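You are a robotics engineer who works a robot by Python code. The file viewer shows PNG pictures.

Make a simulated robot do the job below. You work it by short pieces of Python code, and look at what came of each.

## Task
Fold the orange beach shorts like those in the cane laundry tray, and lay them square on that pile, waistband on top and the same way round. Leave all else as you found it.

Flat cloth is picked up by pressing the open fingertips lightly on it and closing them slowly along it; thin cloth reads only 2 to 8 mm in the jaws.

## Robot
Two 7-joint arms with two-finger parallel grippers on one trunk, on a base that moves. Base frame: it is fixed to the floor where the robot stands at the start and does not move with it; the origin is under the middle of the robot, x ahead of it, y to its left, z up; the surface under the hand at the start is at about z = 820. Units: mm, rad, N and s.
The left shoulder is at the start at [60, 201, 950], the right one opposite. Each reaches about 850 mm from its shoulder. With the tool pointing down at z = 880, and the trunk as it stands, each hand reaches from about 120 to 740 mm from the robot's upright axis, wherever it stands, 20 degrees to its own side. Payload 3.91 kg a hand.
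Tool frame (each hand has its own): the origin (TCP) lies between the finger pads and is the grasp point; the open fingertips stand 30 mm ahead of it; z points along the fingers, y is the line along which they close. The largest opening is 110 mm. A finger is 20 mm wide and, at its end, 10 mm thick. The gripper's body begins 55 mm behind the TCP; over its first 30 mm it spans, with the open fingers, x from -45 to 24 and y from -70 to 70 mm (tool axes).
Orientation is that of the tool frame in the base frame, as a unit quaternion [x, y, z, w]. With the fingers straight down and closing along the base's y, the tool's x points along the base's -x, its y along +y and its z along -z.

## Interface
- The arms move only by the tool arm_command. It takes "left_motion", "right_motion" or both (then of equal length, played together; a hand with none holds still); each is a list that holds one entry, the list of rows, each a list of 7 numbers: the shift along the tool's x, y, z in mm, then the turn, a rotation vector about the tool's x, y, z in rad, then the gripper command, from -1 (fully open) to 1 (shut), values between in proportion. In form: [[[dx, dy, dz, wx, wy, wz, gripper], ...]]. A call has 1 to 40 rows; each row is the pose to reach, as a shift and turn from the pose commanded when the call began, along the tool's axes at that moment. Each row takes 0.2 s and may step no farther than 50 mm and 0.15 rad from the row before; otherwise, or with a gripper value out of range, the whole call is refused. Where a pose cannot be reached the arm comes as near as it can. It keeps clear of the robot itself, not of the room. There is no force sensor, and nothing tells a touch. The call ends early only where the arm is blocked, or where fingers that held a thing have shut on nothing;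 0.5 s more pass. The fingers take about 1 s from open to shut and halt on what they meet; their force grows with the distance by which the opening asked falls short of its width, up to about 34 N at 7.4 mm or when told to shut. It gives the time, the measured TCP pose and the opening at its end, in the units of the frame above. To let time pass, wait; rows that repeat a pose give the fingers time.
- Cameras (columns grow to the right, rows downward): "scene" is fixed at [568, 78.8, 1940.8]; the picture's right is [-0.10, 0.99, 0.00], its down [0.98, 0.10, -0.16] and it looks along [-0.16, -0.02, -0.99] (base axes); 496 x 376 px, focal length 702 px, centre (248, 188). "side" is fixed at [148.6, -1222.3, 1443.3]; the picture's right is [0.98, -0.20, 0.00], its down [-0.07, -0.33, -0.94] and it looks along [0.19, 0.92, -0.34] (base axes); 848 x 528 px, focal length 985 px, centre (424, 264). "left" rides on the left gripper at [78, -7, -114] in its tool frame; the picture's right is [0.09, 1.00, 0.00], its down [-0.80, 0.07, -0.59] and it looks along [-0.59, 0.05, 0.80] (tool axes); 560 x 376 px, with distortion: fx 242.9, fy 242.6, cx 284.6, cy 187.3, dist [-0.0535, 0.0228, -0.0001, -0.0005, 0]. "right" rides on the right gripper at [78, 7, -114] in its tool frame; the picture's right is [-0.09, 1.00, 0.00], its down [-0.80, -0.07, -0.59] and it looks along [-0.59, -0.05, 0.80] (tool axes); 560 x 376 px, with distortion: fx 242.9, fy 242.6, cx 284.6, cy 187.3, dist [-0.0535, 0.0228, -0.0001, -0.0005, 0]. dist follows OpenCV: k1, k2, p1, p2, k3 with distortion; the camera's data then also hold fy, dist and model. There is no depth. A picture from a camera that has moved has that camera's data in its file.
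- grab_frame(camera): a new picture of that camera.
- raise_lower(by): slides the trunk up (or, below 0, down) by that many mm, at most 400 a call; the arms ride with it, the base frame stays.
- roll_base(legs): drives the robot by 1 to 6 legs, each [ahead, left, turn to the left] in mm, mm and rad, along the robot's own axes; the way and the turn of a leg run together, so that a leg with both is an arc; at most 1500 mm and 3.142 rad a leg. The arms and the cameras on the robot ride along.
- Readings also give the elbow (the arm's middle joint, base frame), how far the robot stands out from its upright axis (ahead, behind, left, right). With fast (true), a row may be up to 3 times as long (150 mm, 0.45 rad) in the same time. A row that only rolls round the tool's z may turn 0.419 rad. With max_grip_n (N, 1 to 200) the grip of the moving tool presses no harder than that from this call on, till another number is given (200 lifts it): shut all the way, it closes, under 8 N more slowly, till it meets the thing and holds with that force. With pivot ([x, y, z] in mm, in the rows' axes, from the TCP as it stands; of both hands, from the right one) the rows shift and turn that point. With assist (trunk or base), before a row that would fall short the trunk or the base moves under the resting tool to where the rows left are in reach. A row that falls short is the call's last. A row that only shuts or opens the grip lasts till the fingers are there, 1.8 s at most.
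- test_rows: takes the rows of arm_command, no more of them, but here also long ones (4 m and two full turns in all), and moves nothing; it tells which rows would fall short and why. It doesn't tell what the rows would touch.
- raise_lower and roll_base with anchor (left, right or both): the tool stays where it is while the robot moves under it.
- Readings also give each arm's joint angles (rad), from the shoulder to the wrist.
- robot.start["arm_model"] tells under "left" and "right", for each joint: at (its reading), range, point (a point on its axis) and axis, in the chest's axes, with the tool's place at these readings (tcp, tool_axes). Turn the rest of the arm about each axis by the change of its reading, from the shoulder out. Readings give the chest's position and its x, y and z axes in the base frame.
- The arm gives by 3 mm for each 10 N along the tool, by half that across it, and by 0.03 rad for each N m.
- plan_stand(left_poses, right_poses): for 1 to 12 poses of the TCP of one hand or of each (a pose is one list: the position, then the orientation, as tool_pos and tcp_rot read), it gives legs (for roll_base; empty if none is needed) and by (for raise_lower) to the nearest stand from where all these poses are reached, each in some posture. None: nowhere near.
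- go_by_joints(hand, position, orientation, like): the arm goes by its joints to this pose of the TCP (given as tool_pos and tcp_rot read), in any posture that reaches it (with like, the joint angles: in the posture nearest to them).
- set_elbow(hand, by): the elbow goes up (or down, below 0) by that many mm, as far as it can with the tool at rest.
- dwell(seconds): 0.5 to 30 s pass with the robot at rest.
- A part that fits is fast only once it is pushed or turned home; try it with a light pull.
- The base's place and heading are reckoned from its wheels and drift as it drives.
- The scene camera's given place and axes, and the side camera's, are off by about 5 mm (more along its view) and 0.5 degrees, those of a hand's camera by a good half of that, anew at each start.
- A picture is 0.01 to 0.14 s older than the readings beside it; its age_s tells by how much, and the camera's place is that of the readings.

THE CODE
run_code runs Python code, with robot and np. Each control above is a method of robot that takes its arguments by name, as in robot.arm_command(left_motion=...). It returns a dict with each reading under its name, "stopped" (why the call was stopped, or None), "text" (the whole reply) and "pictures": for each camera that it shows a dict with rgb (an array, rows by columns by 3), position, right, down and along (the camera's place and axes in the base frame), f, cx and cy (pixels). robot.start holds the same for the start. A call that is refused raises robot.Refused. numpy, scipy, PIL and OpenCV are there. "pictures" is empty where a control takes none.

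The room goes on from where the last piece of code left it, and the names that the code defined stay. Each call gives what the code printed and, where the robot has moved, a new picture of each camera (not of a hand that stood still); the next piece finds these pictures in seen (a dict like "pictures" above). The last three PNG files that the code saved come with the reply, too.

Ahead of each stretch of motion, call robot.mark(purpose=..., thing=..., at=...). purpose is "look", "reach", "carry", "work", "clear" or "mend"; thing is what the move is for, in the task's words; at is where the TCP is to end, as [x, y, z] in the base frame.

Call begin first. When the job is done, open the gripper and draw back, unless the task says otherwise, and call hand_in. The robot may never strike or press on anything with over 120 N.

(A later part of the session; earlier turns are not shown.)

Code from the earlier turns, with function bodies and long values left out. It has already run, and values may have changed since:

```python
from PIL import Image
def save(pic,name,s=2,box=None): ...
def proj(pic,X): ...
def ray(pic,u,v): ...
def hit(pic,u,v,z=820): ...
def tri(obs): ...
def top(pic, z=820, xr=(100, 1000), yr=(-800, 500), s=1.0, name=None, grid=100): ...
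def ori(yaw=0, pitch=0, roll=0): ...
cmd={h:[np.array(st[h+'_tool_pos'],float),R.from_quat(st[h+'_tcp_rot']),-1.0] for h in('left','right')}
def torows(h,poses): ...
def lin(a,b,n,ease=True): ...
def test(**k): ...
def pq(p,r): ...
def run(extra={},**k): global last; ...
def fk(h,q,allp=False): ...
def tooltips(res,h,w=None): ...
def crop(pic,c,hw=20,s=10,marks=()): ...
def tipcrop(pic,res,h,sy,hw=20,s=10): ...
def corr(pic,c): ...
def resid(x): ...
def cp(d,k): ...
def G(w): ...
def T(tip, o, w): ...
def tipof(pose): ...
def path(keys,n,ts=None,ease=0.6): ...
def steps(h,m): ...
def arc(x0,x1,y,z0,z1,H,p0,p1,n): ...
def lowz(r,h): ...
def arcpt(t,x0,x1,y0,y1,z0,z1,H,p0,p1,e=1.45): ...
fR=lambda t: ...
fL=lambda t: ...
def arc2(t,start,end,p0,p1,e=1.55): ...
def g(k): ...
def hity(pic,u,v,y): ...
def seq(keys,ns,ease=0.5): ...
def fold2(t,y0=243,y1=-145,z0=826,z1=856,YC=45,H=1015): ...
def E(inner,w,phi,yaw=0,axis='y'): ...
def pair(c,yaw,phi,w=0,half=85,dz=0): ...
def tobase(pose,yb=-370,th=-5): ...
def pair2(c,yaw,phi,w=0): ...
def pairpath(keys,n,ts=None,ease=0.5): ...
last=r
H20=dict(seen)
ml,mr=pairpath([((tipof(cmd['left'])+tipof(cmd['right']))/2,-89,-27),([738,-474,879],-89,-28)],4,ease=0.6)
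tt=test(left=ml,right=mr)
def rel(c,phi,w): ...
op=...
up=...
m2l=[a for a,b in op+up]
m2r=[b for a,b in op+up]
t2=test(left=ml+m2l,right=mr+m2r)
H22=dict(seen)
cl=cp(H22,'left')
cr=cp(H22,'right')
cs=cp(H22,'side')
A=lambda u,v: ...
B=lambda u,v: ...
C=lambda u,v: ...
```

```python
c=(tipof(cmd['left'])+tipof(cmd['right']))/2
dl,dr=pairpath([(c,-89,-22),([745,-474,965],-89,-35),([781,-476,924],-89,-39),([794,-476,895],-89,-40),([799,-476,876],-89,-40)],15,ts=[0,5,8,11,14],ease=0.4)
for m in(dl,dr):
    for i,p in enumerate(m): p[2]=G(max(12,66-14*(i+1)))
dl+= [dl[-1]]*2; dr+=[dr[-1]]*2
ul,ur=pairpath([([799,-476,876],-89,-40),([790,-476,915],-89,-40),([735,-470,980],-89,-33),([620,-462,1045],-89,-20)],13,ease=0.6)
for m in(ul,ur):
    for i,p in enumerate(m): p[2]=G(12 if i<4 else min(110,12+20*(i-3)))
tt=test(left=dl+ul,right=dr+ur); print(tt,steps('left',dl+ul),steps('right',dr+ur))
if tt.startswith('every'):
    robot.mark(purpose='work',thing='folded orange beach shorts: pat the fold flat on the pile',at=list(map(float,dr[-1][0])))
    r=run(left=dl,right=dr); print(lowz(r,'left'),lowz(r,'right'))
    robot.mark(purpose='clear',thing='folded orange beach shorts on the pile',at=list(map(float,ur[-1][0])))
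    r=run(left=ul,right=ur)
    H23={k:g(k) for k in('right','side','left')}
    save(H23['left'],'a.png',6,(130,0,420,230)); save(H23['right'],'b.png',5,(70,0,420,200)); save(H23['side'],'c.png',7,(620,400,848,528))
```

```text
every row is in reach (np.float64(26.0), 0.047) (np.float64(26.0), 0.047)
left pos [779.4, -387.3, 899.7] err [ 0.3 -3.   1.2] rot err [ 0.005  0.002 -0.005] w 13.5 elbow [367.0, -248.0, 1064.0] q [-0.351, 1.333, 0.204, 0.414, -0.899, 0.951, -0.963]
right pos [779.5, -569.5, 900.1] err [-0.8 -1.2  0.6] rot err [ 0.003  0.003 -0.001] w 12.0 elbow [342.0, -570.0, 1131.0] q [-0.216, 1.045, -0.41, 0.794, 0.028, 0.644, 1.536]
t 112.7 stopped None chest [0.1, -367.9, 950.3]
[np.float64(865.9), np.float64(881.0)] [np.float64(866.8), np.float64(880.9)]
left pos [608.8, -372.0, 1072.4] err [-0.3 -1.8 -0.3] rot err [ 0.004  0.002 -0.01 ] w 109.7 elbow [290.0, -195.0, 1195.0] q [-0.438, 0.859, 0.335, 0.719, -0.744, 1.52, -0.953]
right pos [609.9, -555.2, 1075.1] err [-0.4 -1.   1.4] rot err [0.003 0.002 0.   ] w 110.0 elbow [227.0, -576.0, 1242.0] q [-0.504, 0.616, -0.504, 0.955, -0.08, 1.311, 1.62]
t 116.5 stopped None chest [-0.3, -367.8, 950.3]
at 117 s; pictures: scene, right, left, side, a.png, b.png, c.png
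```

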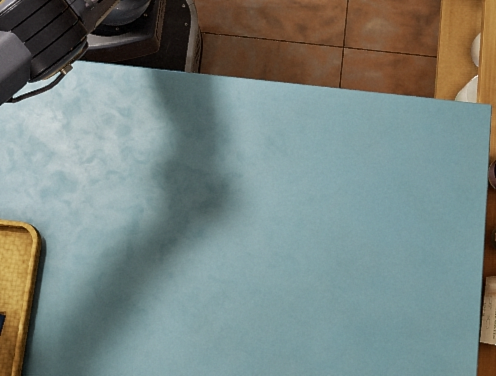

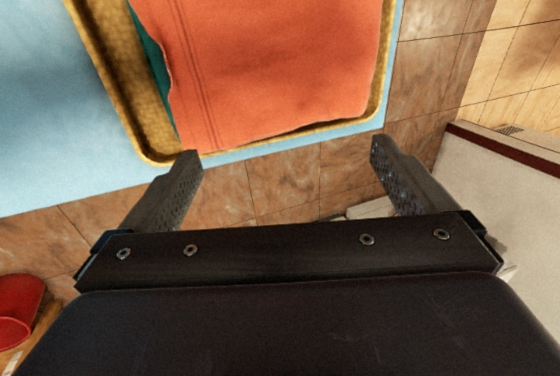

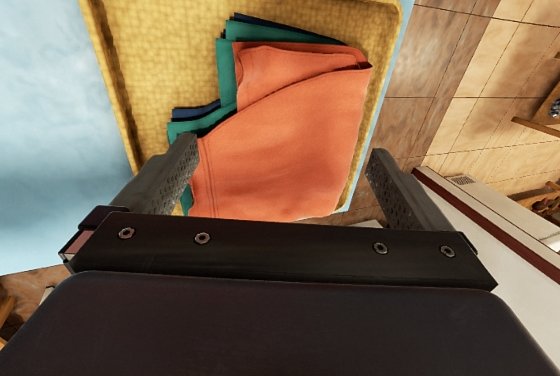

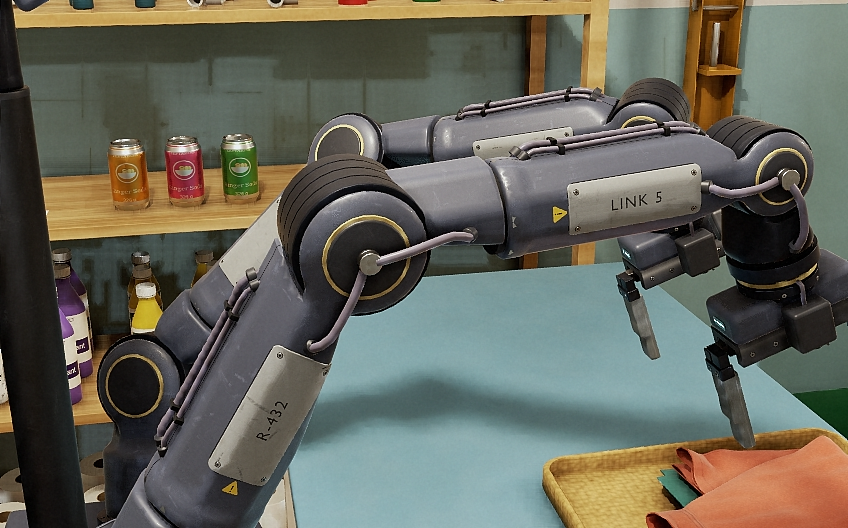

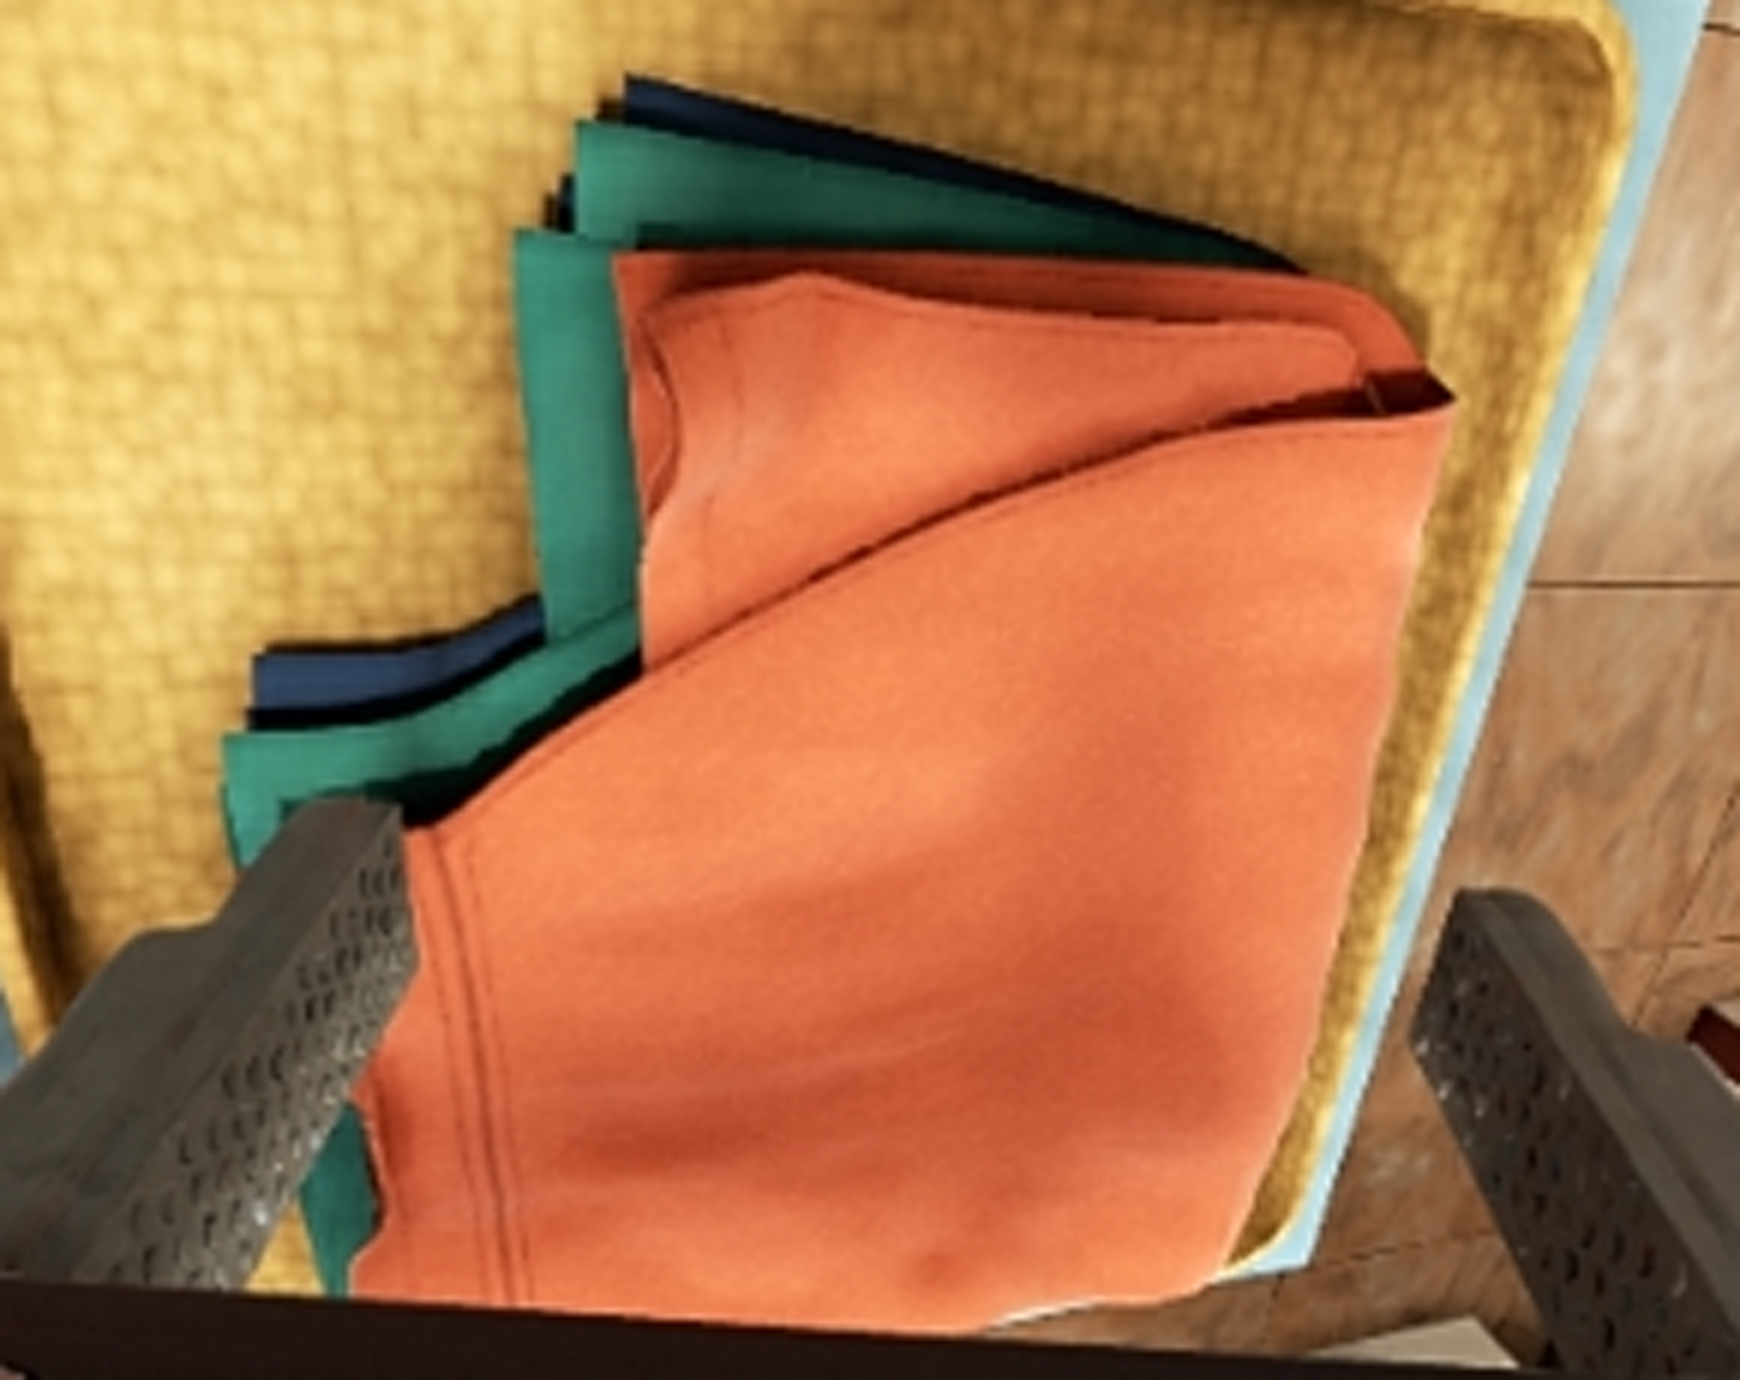

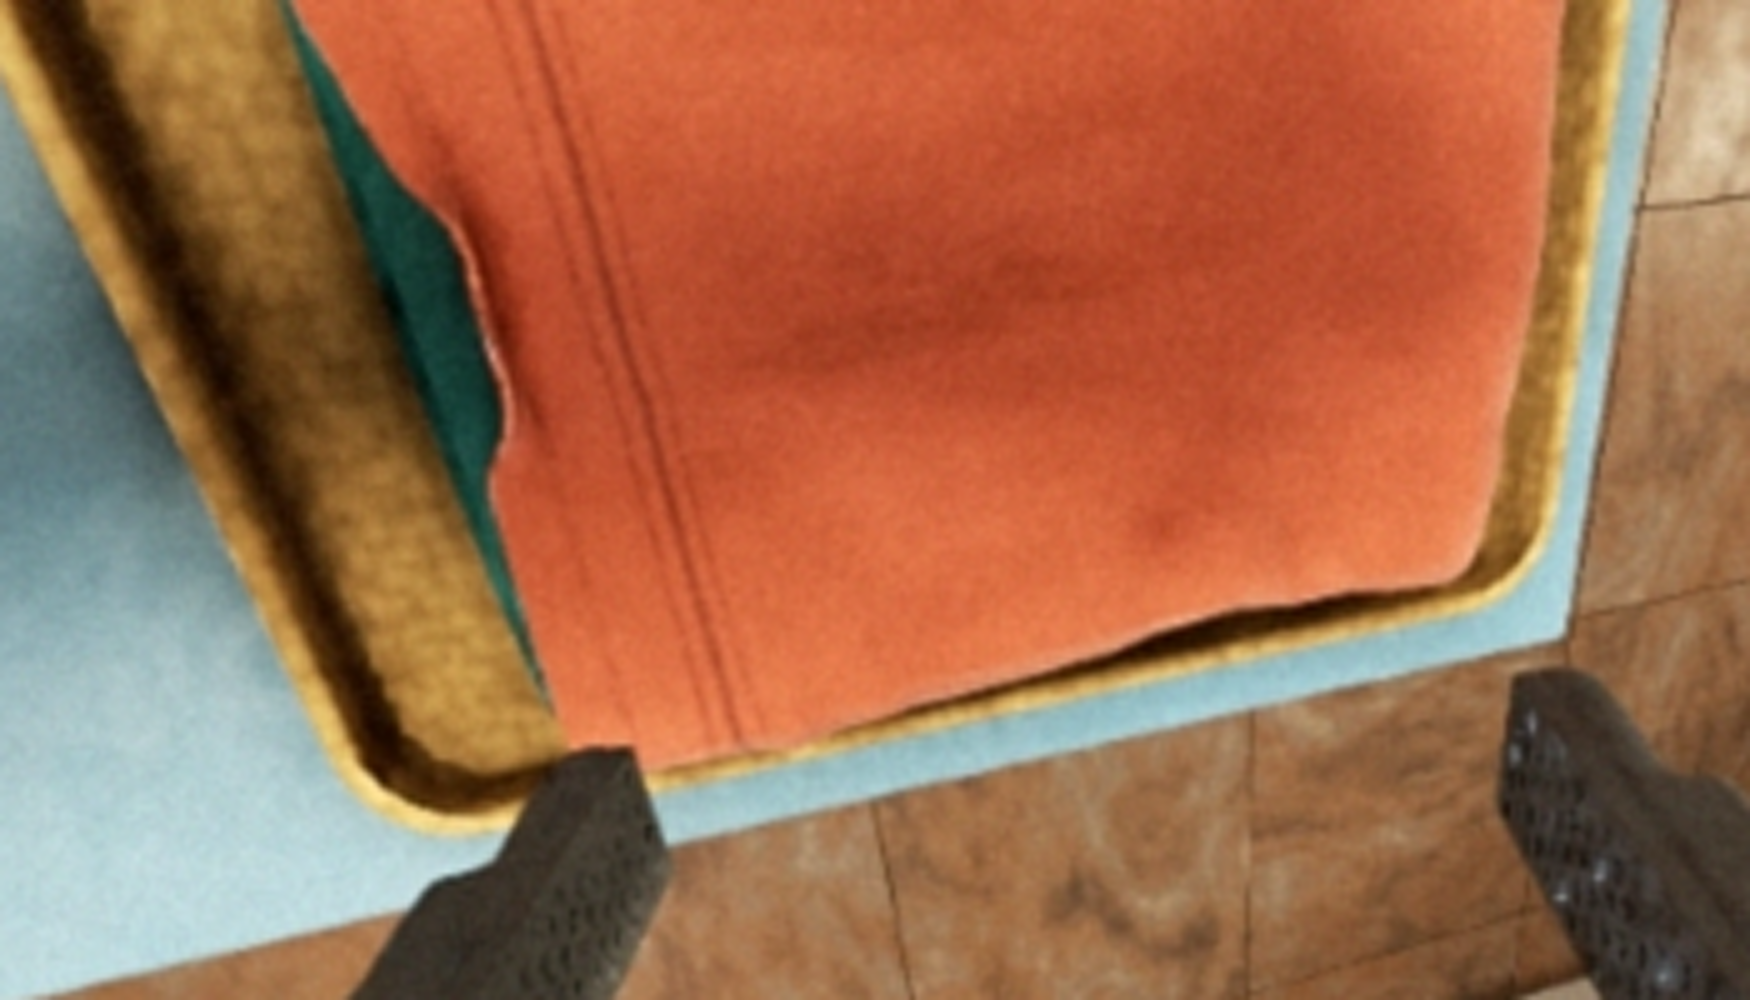

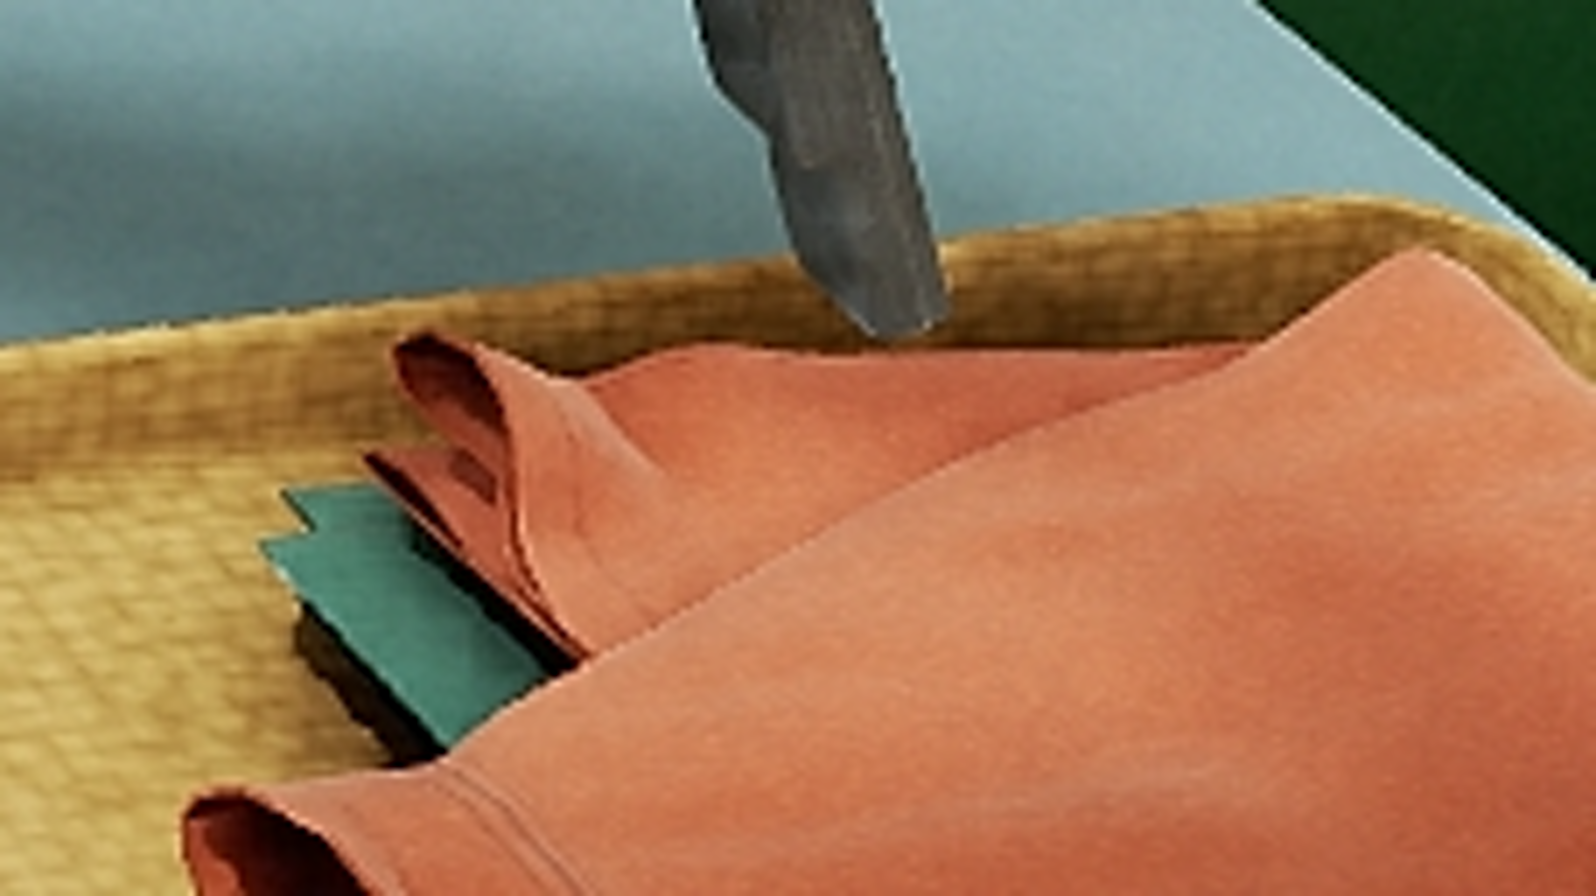

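```python
H24={k:g(k) for k in('right','side','left','scene')}
cl=cp(H24,'left'); cr=cp(H24,'right'); cs=cp(H24,'side')
A=lambda u,v:(cl,130+u/6,v/6); B=lambda u,v:(cr,70+u/5,v/5); C=lambda u,v:(cs,620+u/7,400+v/7)
for n,o in {'green hem lo':[A(577,121),C(280,492)],'orange hem lo':[A(613,254),C(362,455)],'orange hem up':[A(643,320),C(392,347)],
 'band seam end':[A(430,827),C(440,762)],'fold left top':[A(1420,415),C(1422,247)],
 'notch r':[A(382,1222),B(507,430)],'notch r2':[A(352,1262),B(490,480)]}.items():
    X,e=tri(o); print(n,X.round(1),e)
print('green band corner',hit(cl,130+222/6,735/6,848).round(1))
for z in(880,890):
    print(z,'band right',hit(cr,70+568/5,750/5,z).round(),'seam right',hit(cr,70+740/5,750/5,z).round(),'mid right',hit(cr,70+1230/5,610/5,z).round(),'fold right',hit(cr,70+1465/5,572/5,z).round(),'fold mid',hit(cr,70+1555/5,150/5,z).round(),'fold left',hit(cl,130+1456/6,402/6,z).round())
kw=dict(xr=(450,900),yr=(-700,-250),s=1.8,grid=50)
a=top(cl,z=878,**kw); b=top(cr,z=882,**kw); cut=int((500-250)*1.8); a[:,cut:]=b[:,cut:]
Image.fromarray(np.hstack([top(cp(H20,'left'),z=850,**kw),a])).save('a.png')
d=np.abs(H24['side']['rgb'].astype(int)-H23['side']['rgb'].astype(int))[420:,640:].mean(); print('side change',d)
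print(last['left_width'],last['right_width'],lowz(last,'left'),lowz(last,'right'))
```

```text
green hem lo [ 616.  -308.   844.4] [array([0.7, 0.4]), array([-0.7,  0. ])]
orange hem lo [ 619.2 -328.   862.7] [array([0.8, 0.4]), array([-0.9,  0.1])]
orange hem up [ 619.5 -335.4  886.7] [array([0.3, 0.1]), array([-0.3,  0. ])]
band seam end [ 577.5 -434.5  879.5] [array([2.5, 0.9]), array([-3.2,  0.2])]
fold left top [ 792.  -345.7  888.6] [array([1.9, 0.7]), array([-2.1,  1.3])]
notch r [ 553.  -531.4  885.8] [array([-0.2,  0.1]), array([ 0.3, -0.1])]
notch r2 [ 545.7 -540.3  888.2] [array([ 0.5, -0.1]), array([-0.6,  0.2])]
green band corner [ 535.4 -423.4  848. ]
880 band right [ 542. -608.  880.] seam right [ 583. -618.  880.] mid right [ 725. -609.  880.] fold right [ 804. -612.  880.] fold mid [ 818. -503.  880.] fold left [ 804. -343.  880.]
890 band right [ 544. -604.  890.] seam right [ 583. -614.  890.] mid right [ 720. -604.  890.] fold right [ 797. -608.  890.] fold mid [ 810. -502.  890.] fold left [ 796. -342.  890.]
side change 1.5675747863247864
109.7 110.0 [np.float64(1022.1), np.float64(1062.8)] [np.float64(1024.8), np.float64(1065.6)]
at 117 s; pictures: a.png
```

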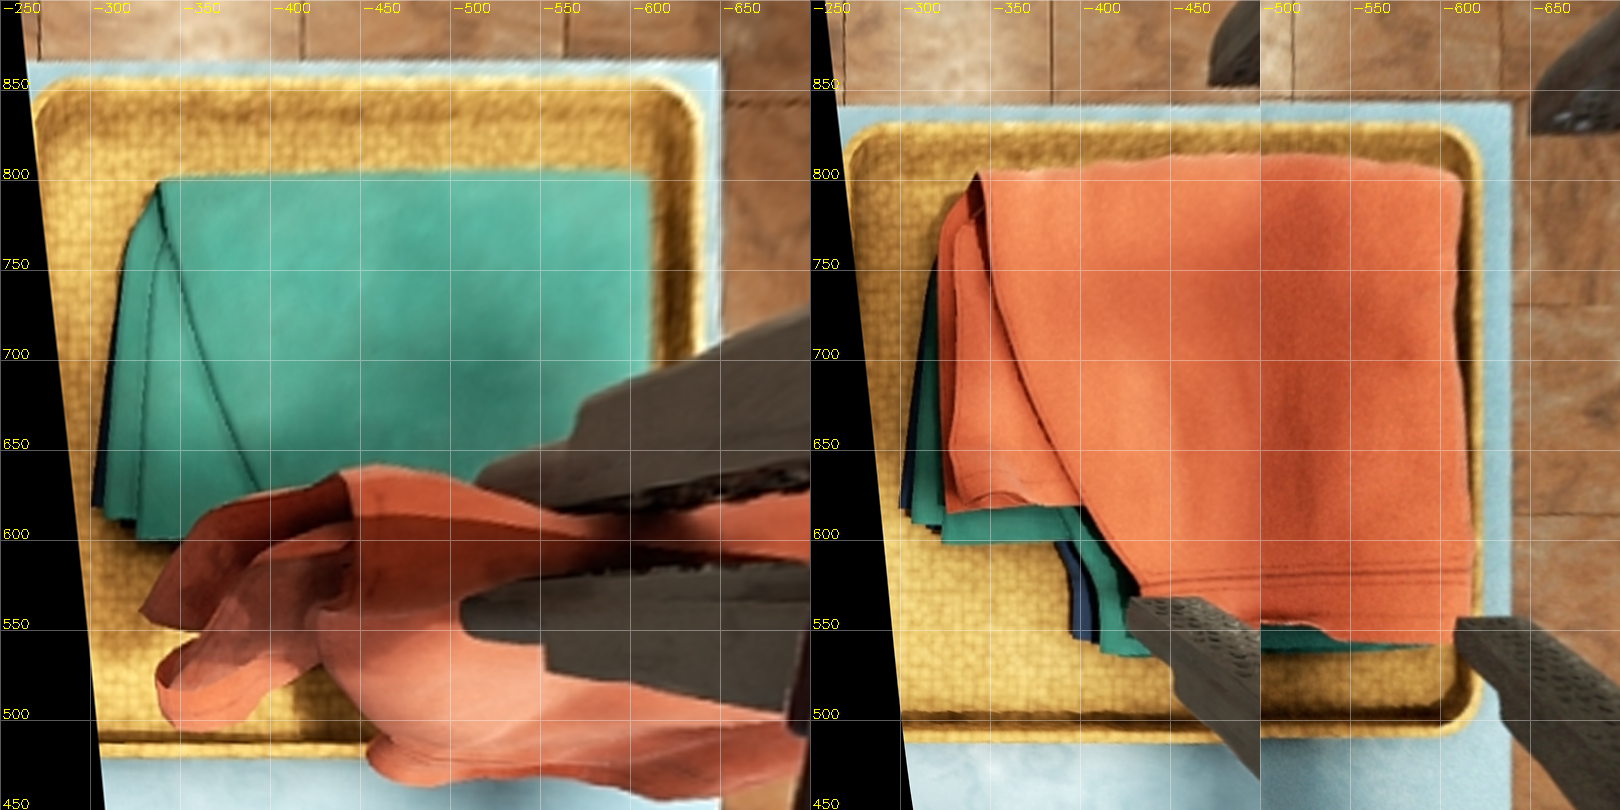

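Request:
hand_in()

```text
Handed in.
```

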